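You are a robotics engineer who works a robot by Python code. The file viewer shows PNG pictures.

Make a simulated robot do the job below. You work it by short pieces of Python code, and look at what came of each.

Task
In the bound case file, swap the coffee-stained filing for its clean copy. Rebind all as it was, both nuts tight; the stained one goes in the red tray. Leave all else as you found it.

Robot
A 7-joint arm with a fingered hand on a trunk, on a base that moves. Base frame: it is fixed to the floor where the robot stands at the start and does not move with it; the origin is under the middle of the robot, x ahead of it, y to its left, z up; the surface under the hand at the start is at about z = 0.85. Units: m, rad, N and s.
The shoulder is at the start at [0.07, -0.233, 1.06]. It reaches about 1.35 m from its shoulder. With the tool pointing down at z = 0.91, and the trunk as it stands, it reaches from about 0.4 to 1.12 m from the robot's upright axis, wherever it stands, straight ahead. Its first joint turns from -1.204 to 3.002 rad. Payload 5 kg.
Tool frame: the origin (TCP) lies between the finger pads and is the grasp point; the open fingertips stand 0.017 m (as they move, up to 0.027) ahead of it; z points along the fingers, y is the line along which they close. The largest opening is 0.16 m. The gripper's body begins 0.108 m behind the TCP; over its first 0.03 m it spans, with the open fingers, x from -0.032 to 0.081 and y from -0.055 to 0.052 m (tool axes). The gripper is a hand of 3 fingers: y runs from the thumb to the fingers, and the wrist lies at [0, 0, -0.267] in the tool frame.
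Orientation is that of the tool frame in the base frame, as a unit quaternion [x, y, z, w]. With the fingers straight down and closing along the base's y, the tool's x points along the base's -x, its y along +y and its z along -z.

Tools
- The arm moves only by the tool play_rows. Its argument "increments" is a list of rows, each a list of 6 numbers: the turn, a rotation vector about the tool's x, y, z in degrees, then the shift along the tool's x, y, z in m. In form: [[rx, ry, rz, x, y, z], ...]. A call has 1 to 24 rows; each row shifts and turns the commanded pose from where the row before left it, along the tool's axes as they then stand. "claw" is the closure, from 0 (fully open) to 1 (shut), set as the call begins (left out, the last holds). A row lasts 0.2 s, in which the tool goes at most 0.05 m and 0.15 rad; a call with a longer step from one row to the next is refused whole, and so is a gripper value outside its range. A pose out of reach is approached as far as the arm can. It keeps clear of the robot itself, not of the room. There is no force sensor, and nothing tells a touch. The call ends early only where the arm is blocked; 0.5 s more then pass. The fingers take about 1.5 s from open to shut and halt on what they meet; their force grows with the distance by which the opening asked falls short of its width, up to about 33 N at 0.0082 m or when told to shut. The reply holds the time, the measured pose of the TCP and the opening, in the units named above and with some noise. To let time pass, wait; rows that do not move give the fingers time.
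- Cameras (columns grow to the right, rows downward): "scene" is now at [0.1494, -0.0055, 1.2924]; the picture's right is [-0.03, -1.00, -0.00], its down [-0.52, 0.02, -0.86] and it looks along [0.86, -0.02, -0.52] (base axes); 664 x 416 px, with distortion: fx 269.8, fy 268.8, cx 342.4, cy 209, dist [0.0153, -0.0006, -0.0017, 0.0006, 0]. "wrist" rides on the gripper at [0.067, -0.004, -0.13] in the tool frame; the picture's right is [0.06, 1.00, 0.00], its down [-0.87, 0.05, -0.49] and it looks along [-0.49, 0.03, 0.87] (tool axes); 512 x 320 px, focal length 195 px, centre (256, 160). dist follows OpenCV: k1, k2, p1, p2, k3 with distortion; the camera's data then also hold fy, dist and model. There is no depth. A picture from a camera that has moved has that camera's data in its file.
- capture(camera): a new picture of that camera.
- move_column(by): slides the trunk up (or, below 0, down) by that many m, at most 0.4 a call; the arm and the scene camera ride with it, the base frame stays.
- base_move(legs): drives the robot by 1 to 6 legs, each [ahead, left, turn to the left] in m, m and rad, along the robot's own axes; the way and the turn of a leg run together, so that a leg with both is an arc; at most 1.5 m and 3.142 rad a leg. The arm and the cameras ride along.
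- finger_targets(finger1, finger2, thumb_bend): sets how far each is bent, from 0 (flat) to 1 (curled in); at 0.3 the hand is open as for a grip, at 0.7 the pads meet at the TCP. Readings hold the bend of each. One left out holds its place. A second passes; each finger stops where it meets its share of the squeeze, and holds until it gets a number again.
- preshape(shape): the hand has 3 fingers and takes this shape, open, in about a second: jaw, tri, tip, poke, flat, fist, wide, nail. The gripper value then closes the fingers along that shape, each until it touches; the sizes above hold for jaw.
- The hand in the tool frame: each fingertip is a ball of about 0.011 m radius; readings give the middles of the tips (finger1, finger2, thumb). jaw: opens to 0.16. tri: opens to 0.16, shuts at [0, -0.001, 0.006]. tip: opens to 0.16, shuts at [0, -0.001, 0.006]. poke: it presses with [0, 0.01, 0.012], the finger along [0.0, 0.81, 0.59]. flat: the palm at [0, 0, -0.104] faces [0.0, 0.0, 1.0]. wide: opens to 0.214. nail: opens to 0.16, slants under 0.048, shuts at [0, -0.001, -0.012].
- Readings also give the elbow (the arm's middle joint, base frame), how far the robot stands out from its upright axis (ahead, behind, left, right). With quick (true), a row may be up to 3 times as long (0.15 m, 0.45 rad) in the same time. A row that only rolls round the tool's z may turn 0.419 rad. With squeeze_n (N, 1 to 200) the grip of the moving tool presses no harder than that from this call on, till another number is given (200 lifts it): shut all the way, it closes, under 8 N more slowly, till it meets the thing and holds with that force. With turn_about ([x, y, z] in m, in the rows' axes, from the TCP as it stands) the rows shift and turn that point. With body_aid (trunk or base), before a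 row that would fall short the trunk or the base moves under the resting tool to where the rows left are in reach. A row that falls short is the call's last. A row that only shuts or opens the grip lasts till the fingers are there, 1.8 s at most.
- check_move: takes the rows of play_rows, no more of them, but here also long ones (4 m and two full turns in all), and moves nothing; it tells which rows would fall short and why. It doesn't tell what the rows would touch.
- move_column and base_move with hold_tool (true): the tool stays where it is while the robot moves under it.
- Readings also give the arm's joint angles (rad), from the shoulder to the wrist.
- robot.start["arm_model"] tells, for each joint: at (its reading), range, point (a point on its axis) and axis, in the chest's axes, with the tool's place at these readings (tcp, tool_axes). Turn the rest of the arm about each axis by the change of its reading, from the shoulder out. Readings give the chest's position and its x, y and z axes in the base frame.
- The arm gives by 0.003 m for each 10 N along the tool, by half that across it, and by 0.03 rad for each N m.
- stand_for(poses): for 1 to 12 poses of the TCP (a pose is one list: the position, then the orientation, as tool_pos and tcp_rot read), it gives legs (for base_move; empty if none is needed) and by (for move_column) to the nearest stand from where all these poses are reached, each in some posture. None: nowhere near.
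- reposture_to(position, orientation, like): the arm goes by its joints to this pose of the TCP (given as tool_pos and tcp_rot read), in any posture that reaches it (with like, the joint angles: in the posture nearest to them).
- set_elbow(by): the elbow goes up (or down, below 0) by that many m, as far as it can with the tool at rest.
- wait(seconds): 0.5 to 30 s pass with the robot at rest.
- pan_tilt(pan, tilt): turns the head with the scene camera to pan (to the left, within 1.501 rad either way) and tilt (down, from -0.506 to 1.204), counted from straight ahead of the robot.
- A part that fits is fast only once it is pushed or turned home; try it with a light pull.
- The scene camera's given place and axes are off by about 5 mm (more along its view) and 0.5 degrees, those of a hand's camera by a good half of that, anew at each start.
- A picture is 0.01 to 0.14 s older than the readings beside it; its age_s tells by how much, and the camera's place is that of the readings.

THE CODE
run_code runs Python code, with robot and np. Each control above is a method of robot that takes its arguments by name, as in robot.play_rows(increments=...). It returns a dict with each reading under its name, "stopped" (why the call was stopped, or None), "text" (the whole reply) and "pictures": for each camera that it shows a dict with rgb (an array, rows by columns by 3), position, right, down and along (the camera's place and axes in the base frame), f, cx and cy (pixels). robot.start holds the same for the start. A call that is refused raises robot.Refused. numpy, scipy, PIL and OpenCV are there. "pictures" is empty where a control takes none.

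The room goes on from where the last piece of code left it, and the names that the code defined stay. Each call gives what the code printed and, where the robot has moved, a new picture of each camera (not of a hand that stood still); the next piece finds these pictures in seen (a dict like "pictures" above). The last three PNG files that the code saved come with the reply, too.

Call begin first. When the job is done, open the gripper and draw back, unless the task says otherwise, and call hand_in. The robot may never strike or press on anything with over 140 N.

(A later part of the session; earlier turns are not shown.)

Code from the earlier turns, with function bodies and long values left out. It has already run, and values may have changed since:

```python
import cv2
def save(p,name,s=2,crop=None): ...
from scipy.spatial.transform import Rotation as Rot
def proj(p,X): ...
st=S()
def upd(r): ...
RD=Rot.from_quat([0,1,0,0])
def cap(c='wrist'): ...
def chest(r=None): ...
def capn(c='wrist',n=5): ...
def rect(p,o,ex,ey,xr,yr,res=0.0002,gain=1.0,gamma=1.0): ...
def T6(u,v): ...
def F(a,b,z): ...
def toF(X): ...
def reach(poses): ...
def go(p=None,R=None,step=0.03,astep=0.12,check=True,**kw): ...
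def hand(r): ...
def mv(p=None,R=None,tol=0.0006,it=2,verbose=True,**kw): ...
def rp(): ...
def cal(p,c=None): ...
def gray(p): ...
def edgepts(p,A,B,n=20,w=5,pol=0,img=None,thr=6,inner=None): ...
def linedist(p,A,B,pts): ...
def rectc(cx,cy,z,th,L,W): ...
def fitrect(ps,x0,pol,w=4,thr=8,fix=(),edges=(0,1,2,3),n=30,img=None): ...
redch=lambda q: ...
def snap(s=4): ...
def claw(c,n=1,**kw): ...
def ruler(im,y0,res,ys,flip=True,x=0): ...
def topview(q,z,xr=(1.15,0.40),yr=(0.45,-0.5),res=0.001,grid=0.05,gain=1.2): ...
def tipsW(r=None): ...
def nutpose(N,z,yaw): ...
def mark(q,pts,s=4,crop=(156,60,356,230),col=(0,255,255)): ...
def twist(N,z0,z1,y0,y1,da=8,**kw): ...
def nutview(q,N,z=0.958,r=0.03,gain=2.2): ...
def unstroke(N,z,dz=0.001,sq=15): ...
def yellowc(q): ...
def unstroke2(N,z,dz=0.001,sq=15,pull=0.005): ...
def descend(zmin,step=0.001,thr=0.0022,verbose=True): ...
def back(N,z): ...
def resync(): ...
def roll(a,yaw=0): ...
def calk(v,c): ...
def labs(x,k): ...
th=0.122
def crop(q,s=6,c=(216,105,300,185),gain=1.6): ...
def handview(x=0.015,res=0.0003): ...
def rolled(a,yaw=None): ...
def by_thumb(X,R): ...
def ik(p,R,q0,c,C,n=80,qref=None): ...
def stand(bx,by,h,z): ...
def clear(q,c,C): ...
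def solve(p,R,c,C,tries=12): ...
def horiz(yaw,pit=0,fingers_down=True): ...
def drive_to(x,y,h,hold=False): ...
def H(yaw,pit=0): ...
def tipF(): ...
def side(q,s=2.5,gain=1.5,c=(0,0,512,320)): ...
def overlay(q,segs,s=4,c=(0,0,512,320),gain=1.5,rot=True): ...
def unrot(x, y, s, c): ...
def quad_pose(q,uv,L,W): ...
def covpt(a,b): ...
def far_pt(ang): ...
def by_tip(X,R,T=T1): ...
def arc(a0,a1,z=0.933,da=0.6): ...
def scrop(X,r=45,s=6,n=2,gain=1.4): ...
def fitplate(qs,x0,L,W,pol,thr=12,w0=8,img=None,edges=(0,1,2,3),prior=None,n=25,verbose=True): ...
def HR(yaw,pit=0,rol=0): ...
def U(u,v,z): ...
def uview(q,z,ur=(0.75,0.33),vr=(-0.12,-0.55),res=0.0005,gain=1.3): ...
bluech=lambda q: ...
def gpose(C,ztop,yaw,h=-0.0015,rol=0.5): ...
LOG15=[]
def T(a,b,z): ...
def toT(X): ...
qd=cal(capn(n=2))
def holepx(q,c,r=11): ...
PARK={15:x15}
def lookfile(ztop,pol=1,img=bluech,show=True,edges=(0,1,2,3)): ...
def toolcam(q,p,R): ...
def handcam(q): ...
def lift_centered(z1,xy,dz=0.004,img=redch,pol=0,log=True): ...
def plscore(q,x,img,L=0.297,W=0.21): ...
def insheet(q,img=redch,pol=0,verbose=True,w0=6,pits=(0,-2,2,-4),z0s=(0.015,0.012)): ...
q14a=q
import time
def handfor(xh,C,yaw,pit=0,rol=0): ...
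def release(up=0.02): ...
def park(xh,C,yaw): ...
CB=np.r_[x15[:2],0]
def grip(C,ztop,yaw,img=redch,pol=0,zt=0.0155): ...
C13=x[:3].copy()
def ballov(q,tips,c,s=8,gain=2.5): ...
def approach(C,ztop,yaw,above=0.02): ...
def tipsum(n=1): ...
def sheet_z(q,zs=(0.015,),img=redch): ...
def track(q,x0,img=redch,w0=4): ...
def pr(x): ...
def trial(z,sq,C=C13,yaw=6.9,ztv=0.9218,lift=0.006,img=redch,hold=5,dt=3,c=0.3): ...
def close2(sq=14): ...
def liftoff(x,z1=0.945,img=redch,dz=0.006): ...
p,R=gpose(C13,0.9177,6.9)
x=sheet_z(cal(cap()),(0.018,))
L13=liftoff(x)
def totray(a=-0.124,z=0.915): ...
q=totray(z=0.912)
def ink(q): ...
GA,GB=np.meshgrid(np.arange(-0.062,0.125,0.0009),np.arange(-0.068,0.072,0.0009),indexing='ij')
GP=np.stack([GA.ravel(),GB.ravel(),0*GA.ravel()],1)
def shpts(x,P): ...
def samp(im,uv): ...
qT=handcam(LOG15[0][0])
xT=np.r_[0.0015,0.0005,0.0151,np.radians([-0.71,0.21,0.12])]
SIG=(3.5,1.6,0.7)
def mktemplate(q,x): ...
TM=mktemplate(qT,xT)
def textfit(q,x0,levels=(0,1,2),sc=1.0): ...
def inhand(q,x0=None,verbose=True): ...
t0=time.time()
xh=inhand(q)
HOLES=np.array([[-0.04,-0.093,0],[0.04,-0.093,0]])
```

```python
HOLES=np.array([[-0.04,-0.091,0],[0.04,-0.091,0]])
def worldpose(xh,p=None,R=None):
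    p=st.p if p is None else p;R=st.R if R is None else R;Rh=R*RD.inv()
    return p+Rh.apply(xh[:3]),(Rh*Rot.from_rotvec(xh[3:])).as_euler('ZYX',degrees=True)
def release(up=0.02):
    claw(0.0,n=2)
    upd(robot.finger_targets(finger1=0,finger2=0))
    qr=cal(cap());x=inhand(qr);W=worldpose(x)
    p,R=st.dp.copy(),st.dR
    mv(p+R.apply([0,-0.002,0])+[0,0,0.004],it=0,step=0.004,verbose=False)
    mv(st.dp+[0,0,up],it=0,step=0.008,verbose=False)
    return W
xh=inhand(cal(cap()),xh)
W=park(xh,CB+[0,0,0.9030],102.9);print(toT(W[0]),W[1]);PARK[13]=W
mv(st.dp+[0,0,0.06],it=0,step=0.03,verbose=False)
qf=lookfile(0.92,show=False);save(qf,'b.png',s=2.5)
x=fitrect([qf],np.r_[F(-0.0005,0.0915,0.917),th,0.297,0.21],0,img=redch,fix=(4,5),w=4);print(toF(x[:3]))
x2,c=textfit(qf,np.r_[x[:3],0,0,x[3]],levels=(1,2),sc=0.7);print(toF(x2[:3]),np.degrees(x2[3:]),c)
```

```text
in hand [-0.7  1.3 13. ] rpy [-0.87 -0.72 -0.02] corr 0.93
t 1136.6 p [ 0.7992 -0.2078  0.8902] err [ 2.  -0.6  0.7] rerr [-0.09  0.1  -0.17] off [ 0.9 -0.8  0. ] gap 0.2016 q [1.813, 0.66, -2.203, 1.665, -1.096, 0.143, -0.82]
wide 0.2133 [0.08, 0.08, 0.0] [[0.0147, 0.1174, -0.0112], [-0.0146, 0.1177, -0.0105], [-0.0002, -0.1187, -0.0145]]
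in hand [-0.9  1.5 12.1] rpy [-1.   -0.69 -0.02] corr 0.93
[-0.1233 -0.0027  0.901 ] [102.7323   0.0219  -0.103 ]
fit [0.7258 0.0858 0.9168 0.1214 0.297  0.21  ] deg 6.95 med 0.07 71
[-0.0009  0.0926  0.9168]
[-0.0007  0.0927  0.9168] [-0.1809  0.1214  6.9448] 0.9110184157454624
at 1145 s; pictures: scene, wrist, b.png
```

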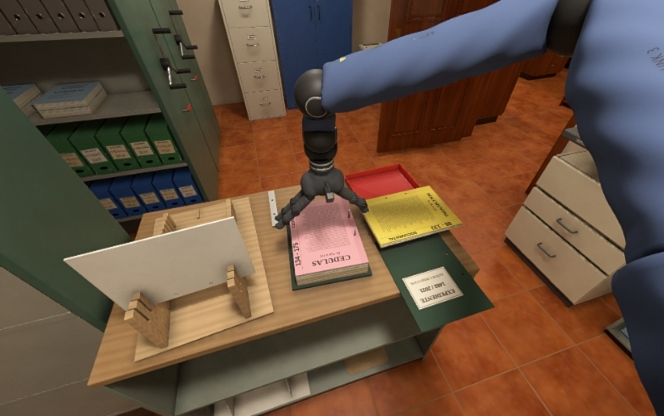

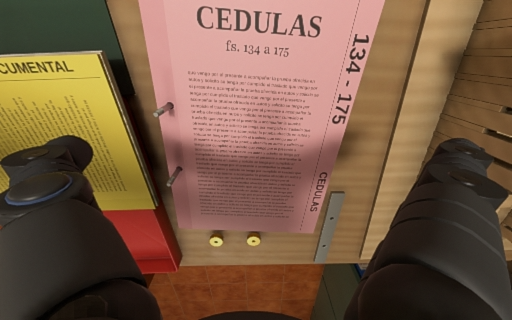

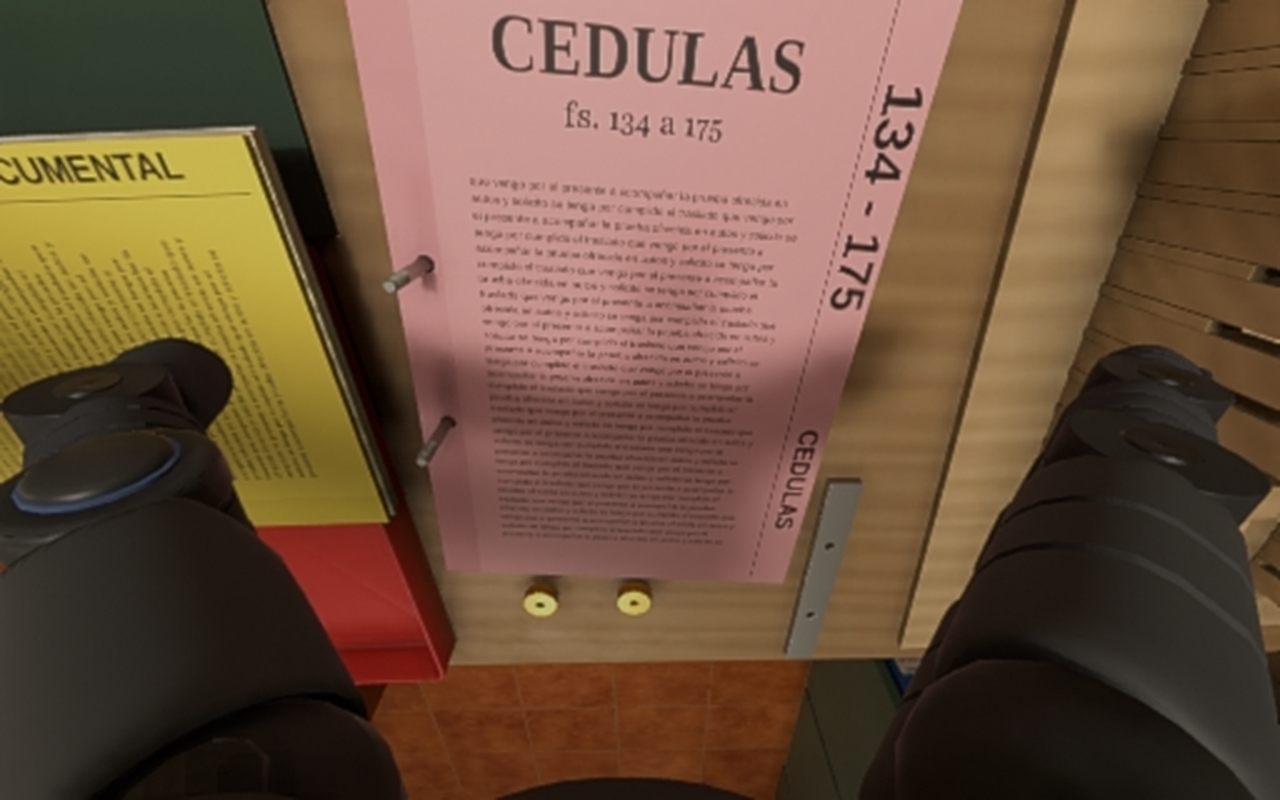

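```python
def straddle(C,yaw,depth=0.0175,above=0.022):
    """open hand around a sheet whose top centre (vision) is C"""
    R=rolled(0.5,yaw);Rh=R*RD.inv();p=np.array(C)-Rh.apply([0,0.0003,depth]);sh=R.apply([0,-0.003,0])
    mv(p+sh+[0,0,above],R,it=1,step=0.03,verbose=False)
    mv(p+sh*0.7+[0,0,0.003],R,it=0,step=0.006,verbose=False)
    mv(p,R,it=1,step=0.004,tol=0.001,verbose=False)
    for k in range(3):
        x=inhand(cal(cap()))
        e=x[:3]-[0,0.0003,depth]
        if abs(e[0])<0.0015 and abs(e[1])<0.001 and abs(e[2])<0.0015: break
        if np.linalg.norm(e)>0.008: raise RuntimeError('far off')
        mv(st.dp+Rh.apply(e*0.8),it=0,verbose=False)
    rp();return x
def liftoff(x,z1=0.945,dz=0.006,centre=True):
    xy=st.dp[:2].copy() if not centre else st.p[:2].copy();z0=x[2];qs=[]
    while st.dp[2]<z1-1e-6:
        if centre:
            e=np.r_[xy,0]-np.r_[st.p[:2],0];st.off=st.off+0.35*e
        mv(np.r_[st.dp[:2],min(z1,st.dp[2]+dz)],it=0,step=0.002,verbose=False)
        q=cal(cap());x=inhand(q,x,verbose=False);qs.append((q,st.p.copy(),st.R,x));print(np.round(toF(st.p)*1e3,1),tipsum()[3],pr(x))
        if x[2]<z0-0.005: print('SLIP');break
    return qs
def take(C,yaw,z1=0.945,sq=14,depth=0.0175):
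    x=straddle(C,yaw,depth)
    upd(robot.preshape(shape='wide'));close2(sq)
    x=inhand(cal(cap()),x);print(tipsum())
    return liftoff(x,z1)
L12=take(x2[:3],np.degrees(x2[5]))
save(scrop(F(-0.14,0.09,0.92),r=50,s=8,gain=1.1),'s.png',s=1)
```

```text
in hand [ 1.   1.  16.3] rpy [-0.66  0.17 -0.05] corr 0.98
t 1148.4 p [0.7256 0.0861 0.8999] err [-0.5  0.3  0.6] rerr [ 0.08 -0.14  0.05] off [-1.2 -0.4  1.4] gap 0.2316 q [1.738, 0.323, -2.032, 1.775, -1.134, 0.07, 1.304]
in hand [ 1.4 -0.5 15.5] rpy [-0.54  0.01  0.14] corr 0.97
[ 112.4  112.8 -116.5  229.1]
[ -0.3  93.1 906. ] 228.5 in hand [ 1.4 -0.3 14.7] rpy [-0.6   0.07  0.15]
[ -1.8  92.7 913. ] 228.4 in hand [ 1.4 -1.  14.2] rpy [-0.51  0.35  0.16]
[ -1.4  92.9 918.6] 227.8 in hand [ 1.4 -1.1 14.2] rpy [-0.43 -0.92  0.16]
[ -1.3  93.2 924.2] 227.8 in hand [ 1.4 -1.1 14.2] rpy [-0.43 -0.7   0.16]
[ -1.2  93.4 930.1] 227.1 in hand [ 1.4 -1.1 14. ] rpy [-0.41 -0.87  0.17]
[ -0.5  93.7 937.3] 228.2 in hand [ 1.4 -1.2 13.7] rpy [-0.49 -1.65  0.2 ]
[  0.3  92.1 943.2] 227.0 in hand [ 1.5 -1.3 13.2] rpy [-0.47 -2.21  0.21]
[ -2.1  92.  945.5] 227.0 in hand [ 1.5 -1.3 13.1] rpy [-0.48 -2.    0.22]
at 1160 s; pictures: scene, wrist, s.png
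```

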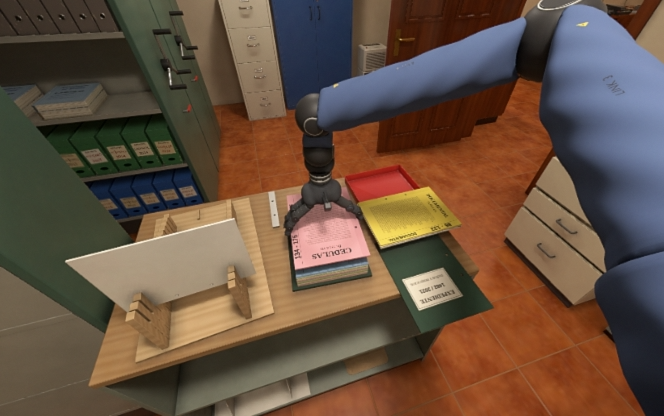

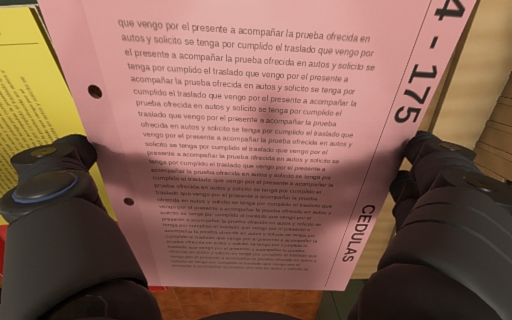

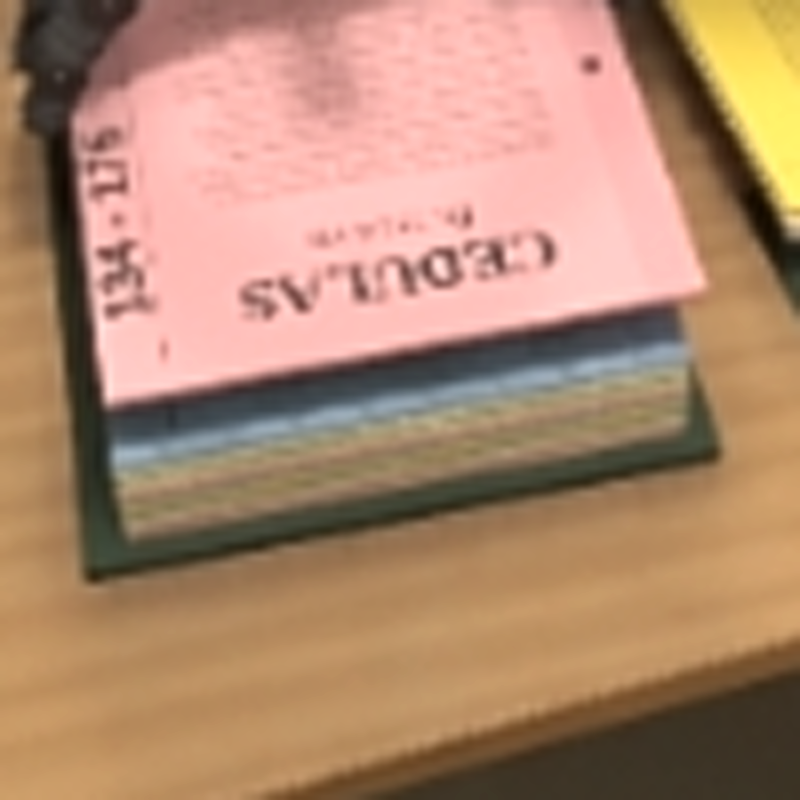

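```python
q=totray(z=0.917);xh=inhand(q,L12[-1][3])
W=park(xh,CB+[0,0,0.9062],102.9);print(toT(W[0]),W[1]);PARK[12]=W
mv(st.dp+[0,0,0.05],it=0,step=0.03,verbose=False)
def measure_top(z):
    qf=lookfile(z,show=False);save(qf,'b.png',s=2.5)
    x2,c=textfit(qf,np.r_[F(-0.0005,0.092,z),0,0,th],levels=(0,1,2),sc=0.6);print(toF(x2[:3]),np.degrees(x2[3:]),c);return x2
x2=measure_top(0.912)
```

```text
t 1166.1 p [ 0.7961 -0.2084  0.9159] err [-0.5  0.4 -1.1] rerr [-0.03  0.07  0.24] off [-1.4  0.9 -1.1] gap 0.2063 q [1.831, 0.682, -2.176, 1.686, -1.119, 0.15, -0.831]
in hand [ 1.5 -1.3 12.4] rpy [-0.5  -0.56  0.25] corr 0.93
t 1168.4 p [ 0.7951 -0.2091  0.8933] err [-0.2  0.8 -0. ] rerr [ 0.14 -0.09  0.01] off [-1.4  0.6 -1.5] gap 0.2065 q [1.798, 0.679, -2.18, 1.677, -1.103, 0.122, -0.824]
wide 0.2136 [0.09, 0.09, 0.0] [[0.0152, 0.1173, -0.01], [-0.0151, 0.1173, -0.0113], [0.0007, -0.1191, -0.0154]]
in hand [ 1.4 -1.3 13.7] rpy [-0.48 -0.44  0.26] corr 0.93
[-0.1245  0.0007  0.9059] [102.9248   0.0111  -0.1082]
[0.0005 0.092  0.9131] [-0.2054  0.0224  7.0228] 0.9118976843906458
at 1178 s; pictures: scene, wrist, b.png
```

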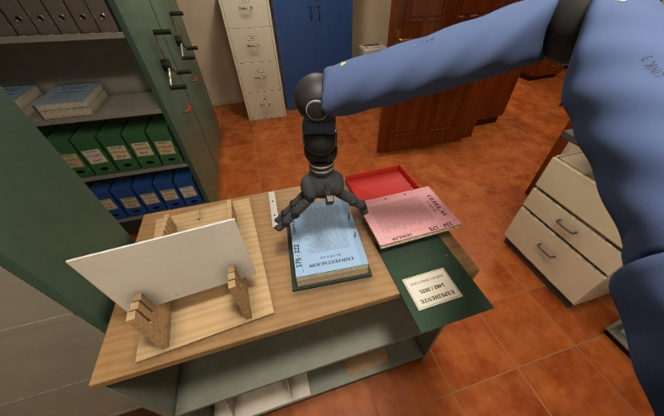

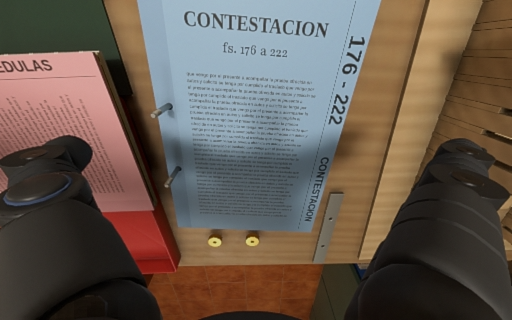

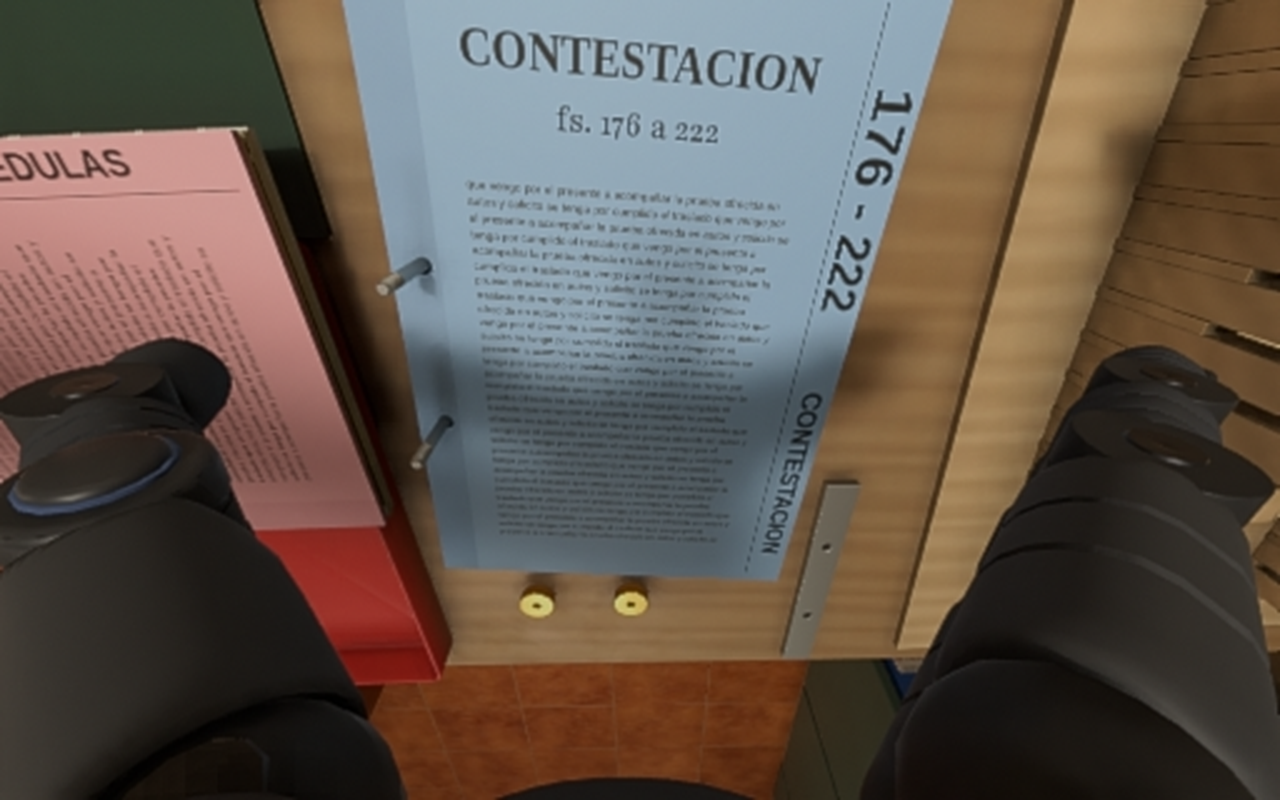

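```python
L11=take(x2[:3]-[0,0,0.0005],np.degrees(x2[5]),depth=0.0185)
save(scrop(F(-0.14,0.09,0.92),r=50,s=8,gain=1.1),'s.png',s=1)
```

```text
in hand [ 1.1  1.2 19. ] rpy [-0.74 -0.2  -0.11] corr 0.97
t 1182.1 p [0.7272 0.0854 0.8942] err [-0.1  0.1  0.1] rerr [0.06 0.2  0.09] off [-1.7 -0.9  0.3] gap 0.2326 q [1.724, 0.326, -2.019, 1.765, -1.145, 0.068, 1.29]
in hand [ 0.6  1.6 20.4] rpy [-0.89 -0.24 -0.07] corr 0.97
[ 114.6  115.1 -114.3  229.2]
[ -0.1  90.6 899.1] 223.0 in hand [ 0.2  1.9 12.8] rpy [-0.95 -0.14 -0.01]
SLIP
at 1186 s; pictures: scene, wrist, s.png
```

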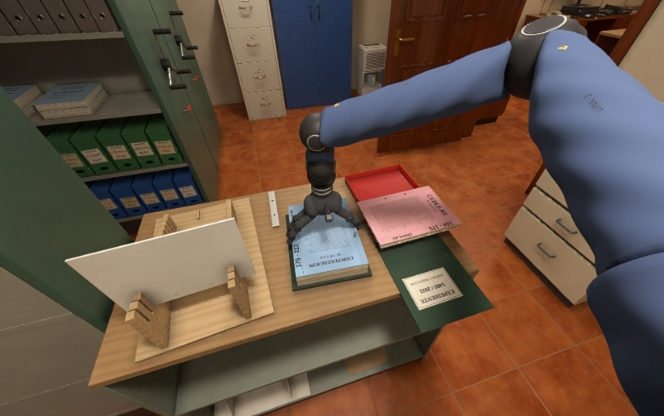

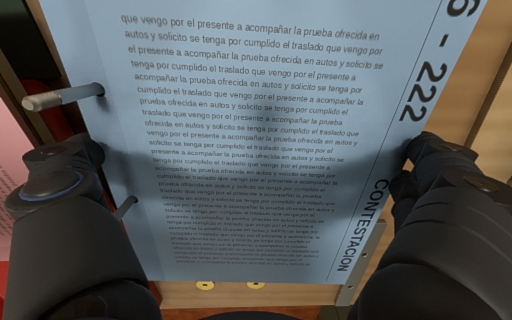

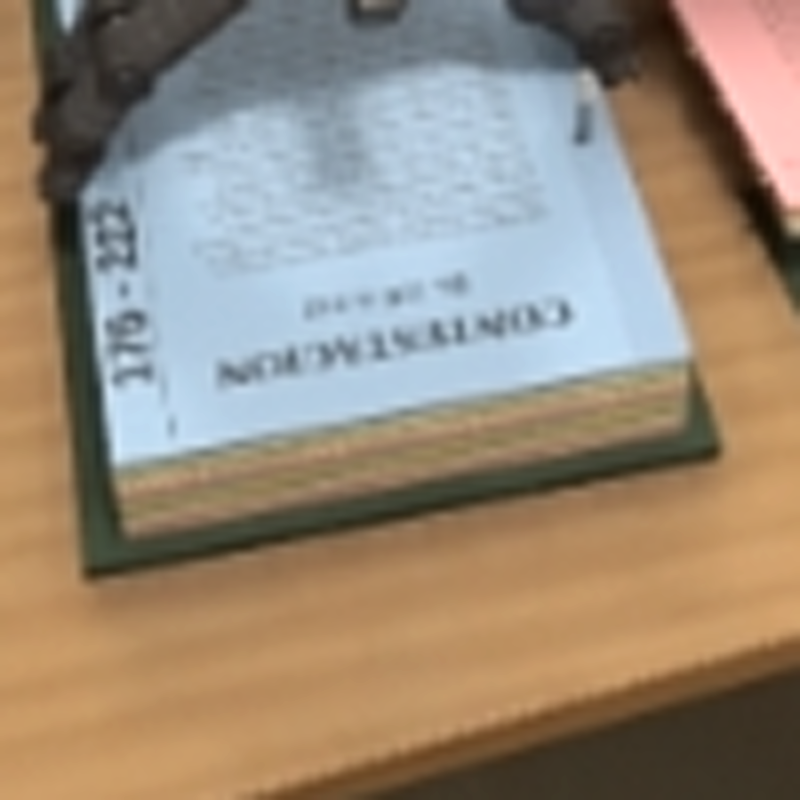

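```python
def regrip(depth=0.0155,sq=14,tries=4,ytol=0.001):
    Rh=st.dR*RD.inv()
    for k in range(tries):
        upd(robot.preshape(shape='wide'))
        for j in range(4):
            x=inhand(cal(cap()),verbose=False);e=x[:3]-[0,0.0,depth]
            if abs(e[0])<0.0015 and abs(e[1])<ytol and abs(e[2])<0.001: break
            if np.linalg.norm(e)>0.012: raise RuntimeError('far off')
            mv(st.dp+Rh.apply(e*0.8),it=0,step=0.004,verbose=False)
        upd(robot.play_rows(increments=[[0]*6]*3,claw=0.3,squeeze_n=4));s4=tipsum()
        upd(robot.play_rows(increments=[[0]*6]*3,claw=0.3,squeeze_n=sq))
        x1=inhand(cal(cap()),x,verbose=False);s=tipsum()
        print('before',pr(x),'4N',s4,'after',s,pr(x1))
        if s[3]>229.3+0.5*(x1[2]*1e3-15.5)-2.2: return x1,True
    return x1,False
x,ok=regrip()
if ok: L11=liftoff(x)
save(scrop(F(-0.14,0.09,0.92),r=50,s=8,gain=1.1),'s.png',s=1)
```

```text
before in hand [-0.2  0.3 14.8] rpy [-0.75 -0.19 -0.05] 4N [ 115.5  114.6 -116.2  231.2] after [ 115.8  114.3 -115.   230. ] in hand [-0.3  1.  13.5] rpy [-0.68 -0.16 -0.07]
[  2.   92.3 903.8] 228.1 in hand [-0.2  1.1 12.3] rpy [-0.5  -0.02 -0.12]
[  1.2  92.7 908.8] 228.1 in hand [-0.2  1.2 11.9] rpy [-0.54  0.12 -0.11]
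[  1.4  91.2 916.9] 228.1 in hand [-0.2  1.4 11.3] rpy [-0.7  -1.35 -0.12]
[  1.6  92.9 922.9] 227.6 in hand [-0.3  0.9 11.3] rpy [-1.06 -3.44 -0.15]
[  2.4  88.3 929.6] 214.5 in hand [-0.6  5.3 -5.2] rpy [-6.81 -0.16  0.01]
SLIP
at 1198 s; pictures: scene, wrist, s.png
```

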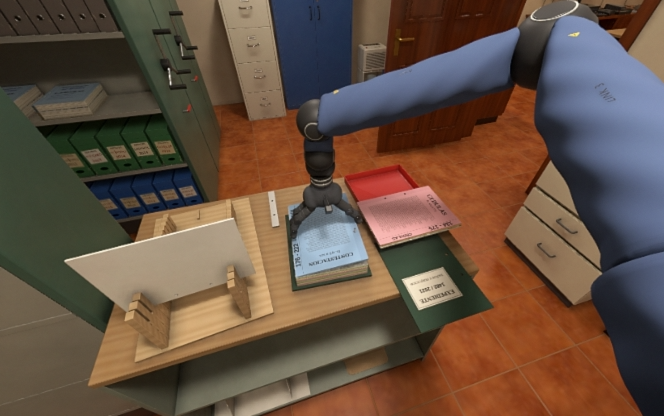

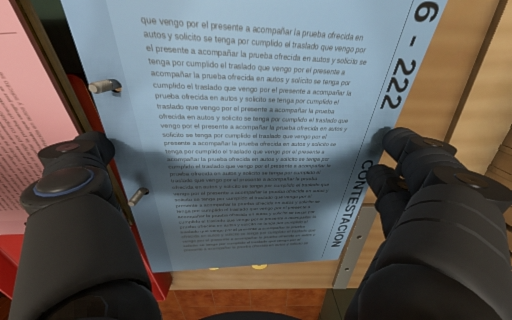

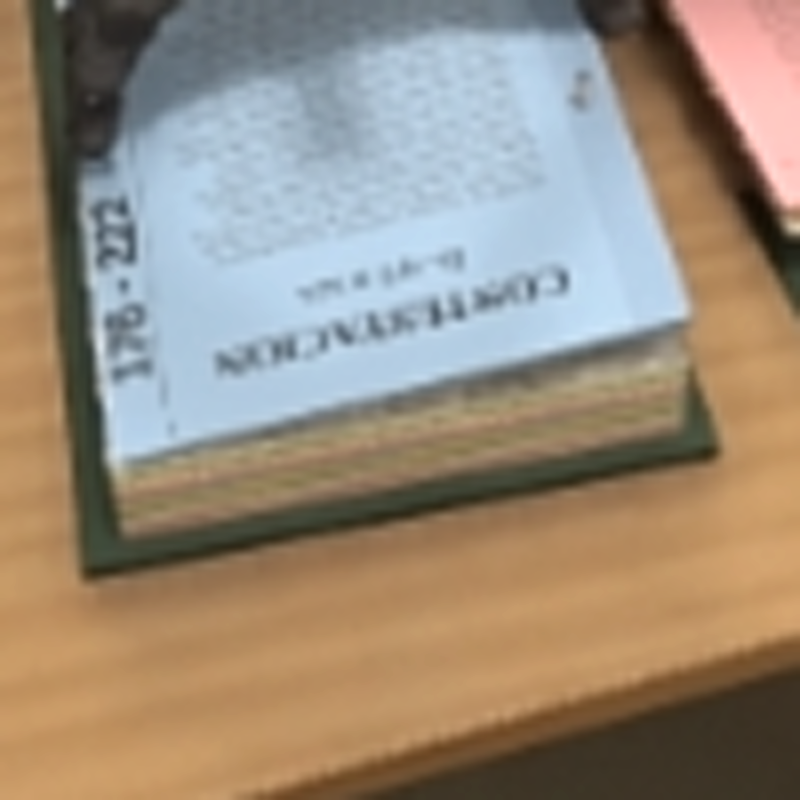

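```python
hand(upd(robot.finger_targets(finger1=0,finger2=0)))
q=cal(cap());save(q,'a.png',s=2)
mv(np.r_[F(0,0.0905,0)[:2],0.907],it=0,step=0.003);hand(st.r)
hand(upd(robot.preshape(shape='wide')))
q=cal(cap());x=inhand(q,np.r_[0,0,0.006,0,0,0]);print(worldpose(x));save(q,'b.png',s=2)
```

```text
fingers 0.2077 [0.12, 0.1, 0.06] [[0.0146, 0.1136, -0.0076], [-0.0147, 0.1156, -0.0093], [0.0008, -0.1091, -0.0056]]
t 1203.1 p [0.7286 0.0801 0.9081] err [ 1.6 -3.7  1.1] rerr [-0.5   0.05 -0.03] off [-0.8 -2.2  0.3] gap 0.218 q [1.735, 0.332, -2.011, 1.768, -1.166, 0.075, 1.292]
fingers 0.218 [0.0, 0.0, 0.09] [[0.0157, 0.125, -0.0151], [-0.0151, 0.1264, -0.0169], [0.0005, -0.1073, -0.0048]]
wide 0.2136 [0.08, 0.08, 0.0] [[0.0147, 0.118, -0.0109], [-0.0148, 0.1181, -0.0122], [0.0002, -0.1191, -0.0152]]
in hand [0.4 3.8 5.4] rpy [-0.69 -0.17 -0.18] corr 0.97
(array([0.7279, 0.0856, 0.912 ]), array([ 6.9292,  0.021 , -0.1049]))
at 1204 s; pictures: scene, wrist, a.png, b.png
```

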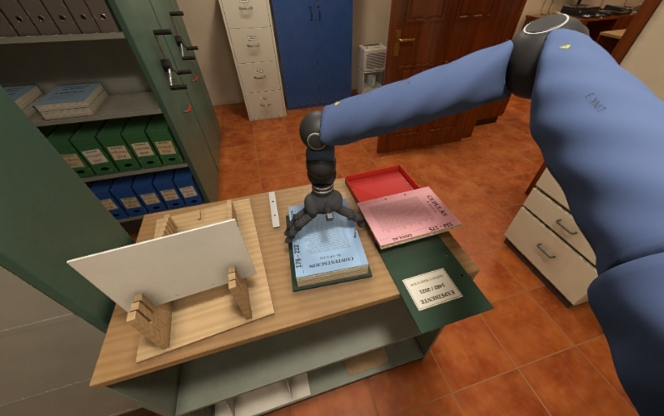

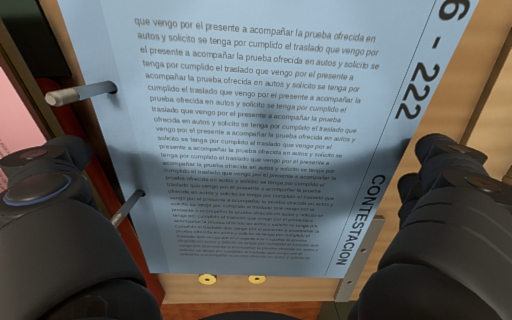

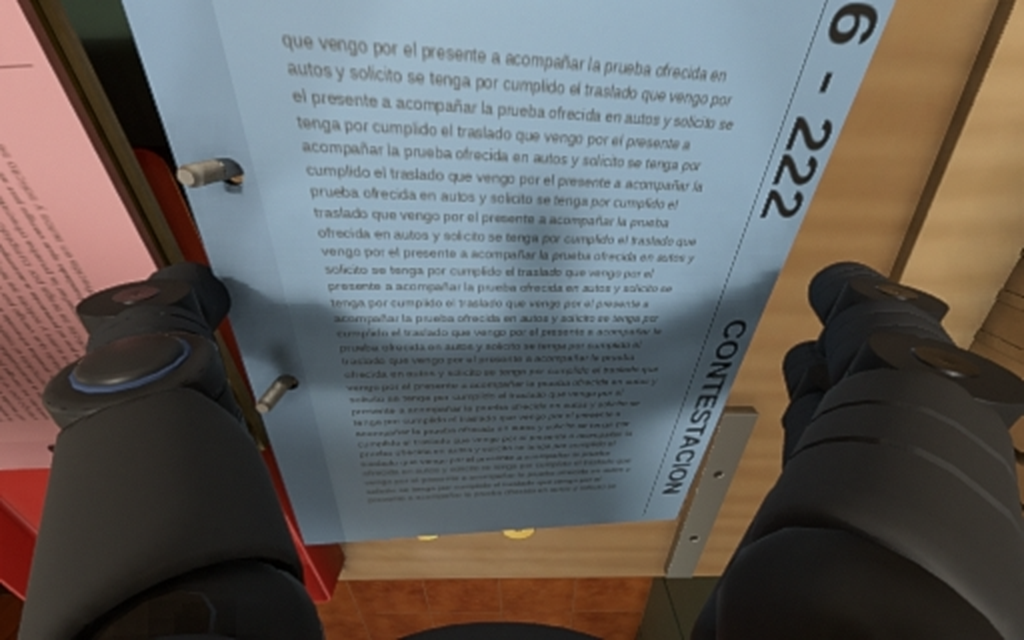

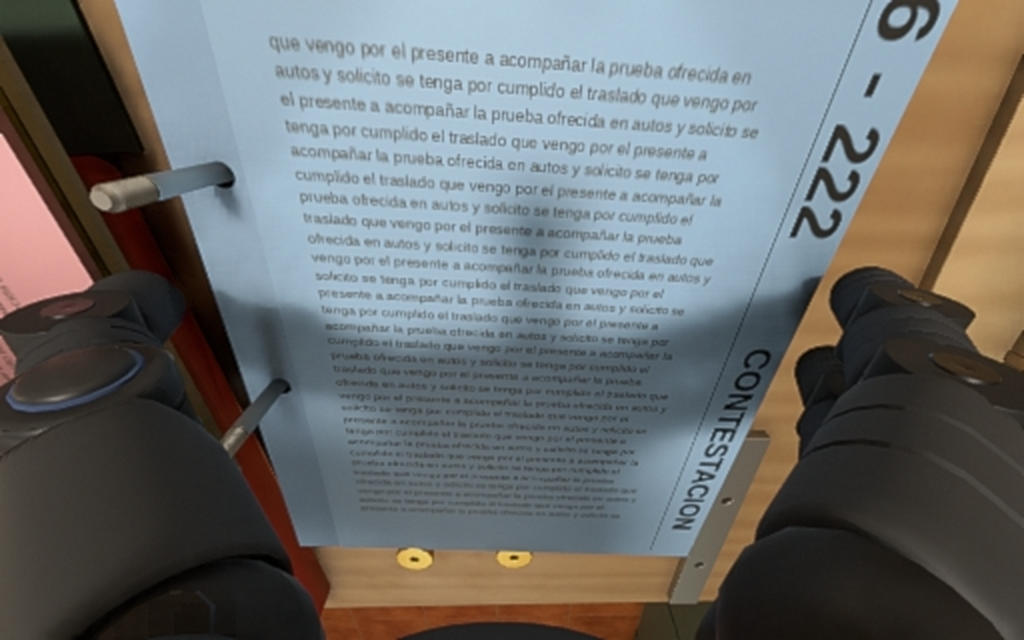

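```python
def seat(depth,y=0.0,ytol=0.0008,n=5):
    Rh=st.dR*RD.inv();x=None
    for j in range(n):
        x=inhand(cal(cap()),x,verbose=False);e=x[:3]-[0,y,depth]
        if abs(e[0])<0.0015 and abs(e[1])<ytol and abs(e[2])<0.001: break
        if np.linalg.norm(e)>0.02: raise RuntimeError('far off')
        if j<n-1: mv(st.dp+Rh.apply(e*0.75),it=0,step=0.004,verbose=False)
    return x
RES=[]
def trial2(depth,sq,first=4,y=0.0):
    upd(robot.preshape(shape='wide'));x0=seat(depth,y);p0=st.dp.copy()
    upd(robot.play_rows(increments=[[0]*6]*3,claw=0.3,squeeze_n=first));s4=tipsum()[3]
    if sq!=first: upd(robot.play_rows(increments=[[0]*6]*3,claw=0.3,squeeze_n=sq))
    x1=inhand(cal(cap()),x0,verbose=False);s1=tipsum()[3]
    mv(p0+[0,0,0.005],it=0,step=0.00125,verbose=False);x2=inhand(cal(cap()),x1,verbose=False);s2=tipsum()[3]
    x3,s3=x2,s2
    if x2[2]>x1[2]-0.003:
        mv(p0+[0,0,0.010],it=0,step=0.002,verbose=False);mv(p0+[0,0,0.004],it=0,step=0.002,verbose=False);mv(p0+[0,0,0.010],it=0,step=0.002,verbose=False)
        x3=inhand(cal(cap()),x2,verbose=False);s3=tipsum()[3]
    air=worldpose(x3)[0][2]-ZT
    print('d%.0f sq%d y%.1f | z %.1f %.1f %.1f %.1f | sum %.1f %.1f %.1f %.1f | air %.1f roll %.1f pit %.1f'%(depth*1e3,sq,x0[1]*1e3,x0[2]*1e3,x1[2]*1e3,x2[2]*1e3,x3[2]*1e3,s4,s1,s2,s3,air*1e3,np.degrees(x3[3]),np.degrees(x3[4])))
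    if air>0.001: mv(st.dp-[0,0,air],it=0,step=0.002,verbose=False)
ZT=0.912
for sq in(7,12,18):
    for d in(0.016,0.019,0.022): trial2(d,sq)
upd(robot.preshape(shape='wide'))
```

```text
d16 sq7 y0.3 | z 15.1 14.9 11.9 6.1 | sum 231.5 230.8 228.9 226.4 | air 2.1 roll -0.6 pit -0.2
d19 sq7 y0.1 | z 18.5 17.6 13.6 13.6 | sum 233.0 232.6 229.0 229.0 | air 0.1 roll -0.9 pit -0.2
d22 sq7 y0.1 | z 21.5 20.8 18.0 12.5 | sum 234.7 234.3 233.6 229.2 | air 0.4 roll -0.9 pit -0.2
d16 sq12 y-0.0 | z 15.2 14.0 13.0 11.5 | sum 231.4 228.7 228.2 227.1 | air 6.6 roll -1.0 pit 1.0
d19 sq12 y0.1 | z 19.4 20.7 13.8 13.8 | sum 233.9 229.4 224.2 224.2 | air 1.4 roll -0.9 pit -0.2
d22 sq12 y0.4 | z 21.4 22.5 18.0 18.0 | sum 235.3 229.9 227.6 227.6 | air 2.2 roll -1.0 pit -0.2
d16 sq18 y-0.7 | z 16.3 15.4 14.5 13.0 | sum 232.2 230.4 229.0 228.1 | air 7.9 roll -0.7 pit 1.1
d19 sq18 y0.3 | z 18.4 17.7 13.8 13.8 | sum 232.9 231.1 221.6 221.6 | air 1.2 roll -0.9 pit -0.2
d22 sq18 y0.6 | z 21.5 22.4 17.1 17.1 | sum 233.7 228.2 225.5 225.5 | air 1.4 roll -1.0 pit -0.2
at 1270 s; pictures: scene, wrist
```

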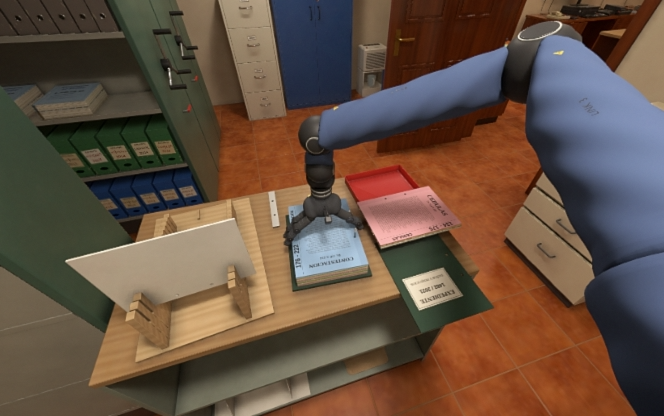

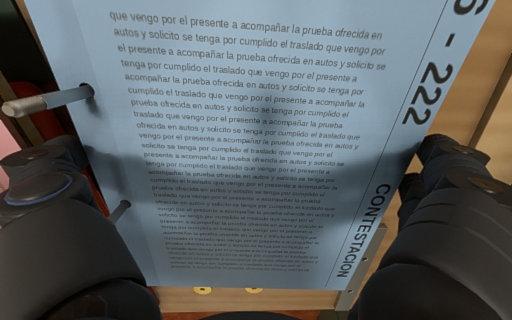

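```python
def trial3(depth,sq,sq2,cyc=3):
    upd(robot.preshape(shape='wide'));x0=seat(depth);p0=st.dp.copy()
    close2(sq);x=inhand(cal(cap()),x0,verbose=False);out=[(x0[2],0),(x[2],tipsum()[3])]
    def rec():
        nonlocal x
        x=inhand(cal(cap()),x,verbose=False);out.append((x[2],tipsum()[3]))
    mv(p0+[0,0,0.005],it=0,step=0.00125,verbose=False);rec()
    if worldpose(x)[0][2]-ZT>0.002:
        if sq2!=sq: upd(robot.play_rows(increments=[[0]*6]*4,claw=0.3,squeeze_n=sq2))
        rec()
        for i in range(cyc):
            mv(p0+[0,0,0.012],it=0,step=0.002,verbose=False);mv(p0+[0,0,0.006],it=0,step=0.002,verbose=False);rec()
            if x[2]<0.009: break
    air=worldpose(x)[0][2]-ZT
    print('d%.0f sq%d/%d y%.1f |'%(depth*1e3,sq,sq2,x0[1]*1e3),' '.join('%.1f/%.1f'%(z*1e3,s) for z,s in out),'| air %.1f roll %.1f pit %.1f'%(air*1e3,np.degrees(x[3]),np.degrees(x[4])))
    if air>0.001: mv(st.dp-[0,0,air],it=0,step=0.002,verbose=False)
for d,a,b in((0.0165,14,14),(0.0165,14,22),(0.0165,14,33),(0.0165,22,22),(0.015,14,33),(0.0165,30,30)): trial3(d,a,b)
upd(robot.preshape(shape='wide'))
```

```text
d16 sq14/14 y-0.3 | 16.4/0.0 15.6/230.3 15.0/229.2 15.0/229.2 14.9/228.7 14.8/229.0 14.6/229.4 | air 5.1 roll -0.7 pit -0.2
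d16 sq14/22 y-0.1 | 16.1/0.0 14.3/229.6 13.4/229.6 13.2/228.7 13.0/228.7 12.9/228.7 13.0/228.7 | air 5.3 roll -0.7 pit -0.5
d16 sq14/33 y-0.4 | 16.0/0.0 14.7/230.2 13.6/229.6 12.3/227.6 11.6/227.2 11.0/227.2 10.9/226.6 | air 1.9 roll -0.8 pit -0.4
d16 sq22/22 y0.2 | 15.9/0.0 13.5/228.6 12.3/227.0 | air 1.0 roll -0.5 pit -0.2
d15 sq14/33 y0.4 | 15.4/0.0 14.0/229.4 13.1/228.6 11.9/225.0 11.8/225.0 11.7/225.0 11.5/226.1 | air 2.4 roll -0.6 pit -0.2
d16 sq30/30 y-0.2 | 15.6/0.0 13.9/224.0 -15.5/194.1 | air -15.9 roll 12.9 pit -5.2
at 1328 s; pictures: scene, wrist
```

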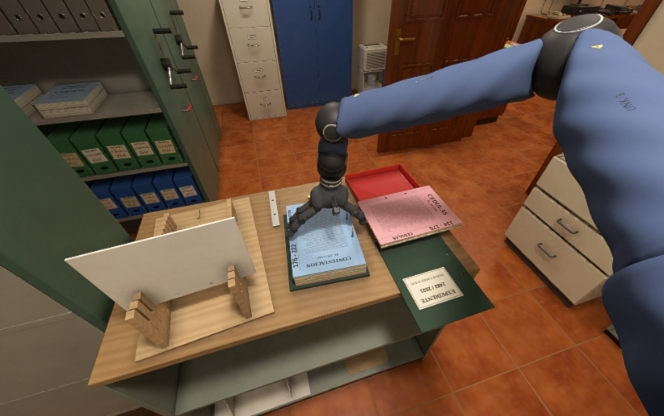

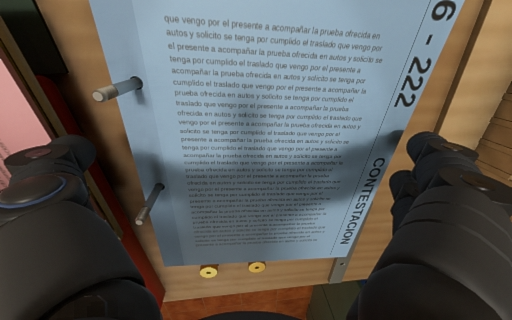

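```python
rp();print(st.r['text'][:600]);print(st.cp,st.dp,(st.cR*st.dR.inv()).as_rotvec(degrees=True))
upd(robot.wait(seconds=1));rp();hand(st.r)
save(capn('scene',2),'s.png',s=2)
```

```text
t 1328.0 p [0.7322 0.0783 0.9204] err [ 7.2 -9.9 13.9] rerr [5.22 0.4  0.21] off [-0.8 -2.2  0.3] gap 0.2125 q [1.735, 0.408, -1.977, 1.801, -1.112, 0.093, 1.253]
t: 1328.0
tool_pos: [0.7322, 0.0783, 0.9204]
tcp_rot: [-0.063, 0.997, 0.05, -0.001]
finger_gap: 0.2125
shape: wide
bend: [0.11, 0.11, 0.0]
fingertips: [[0.0153, 0.1148, -0.0091], [-0.0152, 0.1151, -0.0095], [-0.0002, -0.1177, -0.0142]]
joint angles: [1.735, 0.408, -1.977, 1.801, -1.112, 0.093, 1.253]
elbow: [0.5932, -0.3339, 1.433]
trunk travel left (down, up): [-0.751, 0.189]
robot x, y, heading: [0.0002, 0.0951, -0.003]
stands out: [0.787, 0.28, 0.28, 0.516]
chest position: [0.0073, 0.0932, 1.3592]
chest axes: [[1.0, -0.005, -0.005], [0.005, 1.0, 0.0026], [0.005, -0.0026, 1.0]]
head pan, til
[0.7242 0.086  0.9067] [0.725  0.0882 0.9065] [0.1727 0.2842 0.3706]
t 1329.0 p [0.7313 0.0776 0.9197] err [  6.3 -10.6  13.2] rerr [5.22 0.4  0.09] off [-0.8 -2.2  0.3] gap 0.2136 q [1.735, 0.408, -1.977, 1.799, -1.112, 0.093, 1.253]
wide 0.2136 [0.08, 0.08, 0.0] [[0.0145, 0.1181, -0.0114], [-0.0142, 0.118, -0.0111], [-0.0004, -0.1179, -0.0148]]
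at 1329 s; pictures: scene, wrist, s.png
```

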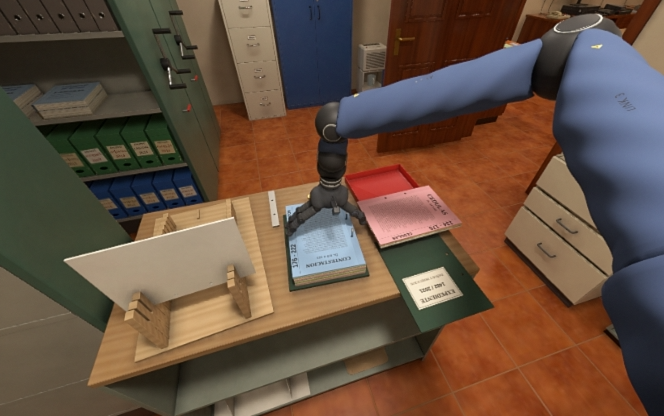

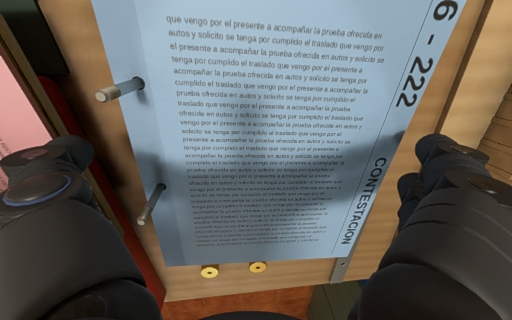

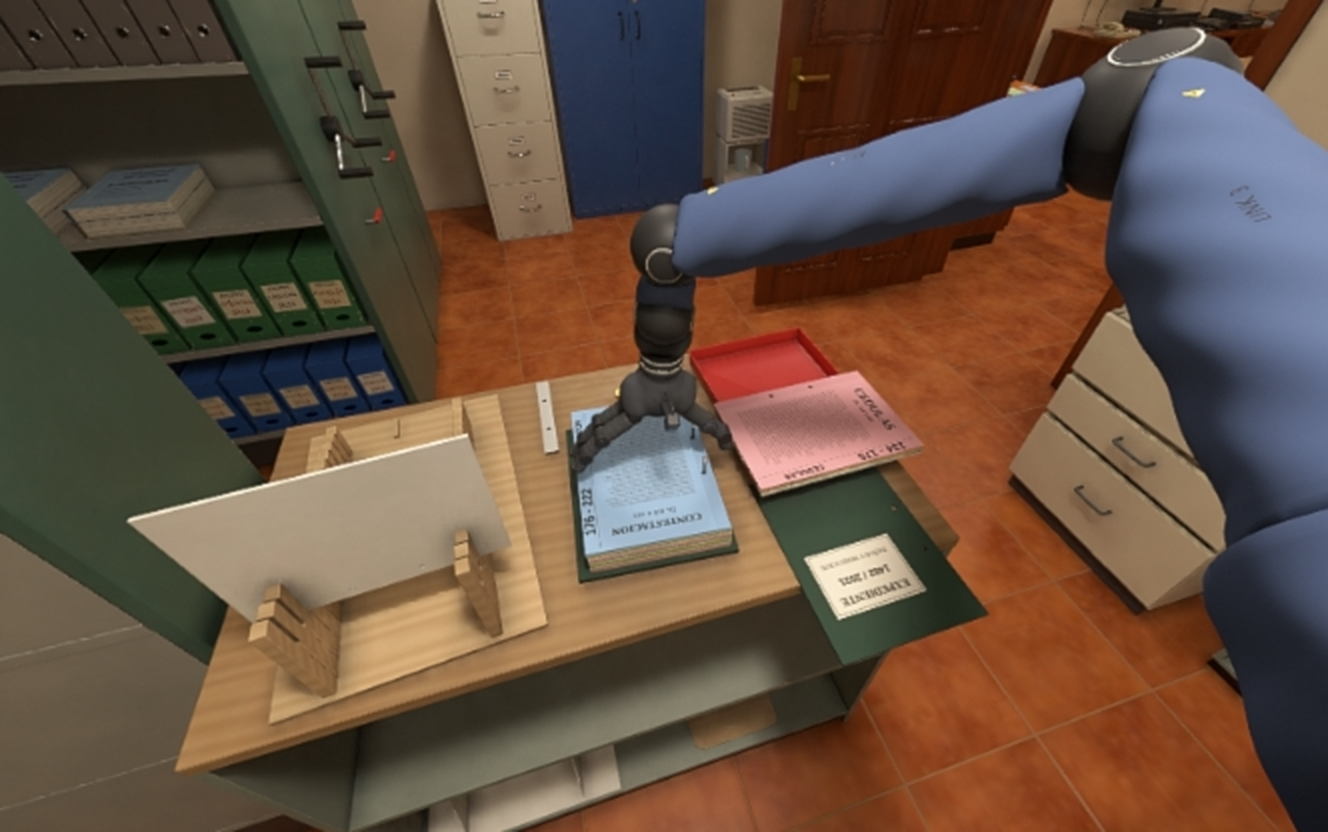

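```python
mv(st.dp+[0,0,0.035],it=0,step=0.007)
upd(robot.finger_targets(finger1=0,finger2=0))
qf=lookfile(0.912,show=False);save(qf,'b.png',s=2.5)
best=max((textfit(qf,np.r_[F(a,b,0.912),0,0,th],levels=(0,1,2),sc=0.6) for a in(-0.004,0,0.004) for b in(0.096,0.102)),key=lambda t:t[1])
x2=best[0];print(toF(x2[:3]),np.degrees(x2[3:]),best[1])
```

```text
t 1330.4 p [0.7302 0.0741 0.9557] err [  5.2 -14.1  14.2] rerr [5.33 0.41 0.09] off [-0.8 -2.2  0.3] gap 0.2136 q [1.77, 0.422, -1.95, 1.82, -1.145, 0.126, 1.262]
[-0.0002  0.1013  0.9129] [-0.1782  0.1695  7.0729] 0.9061104542561458
at 1332 s; pictures: scene, wrist, b.png
```

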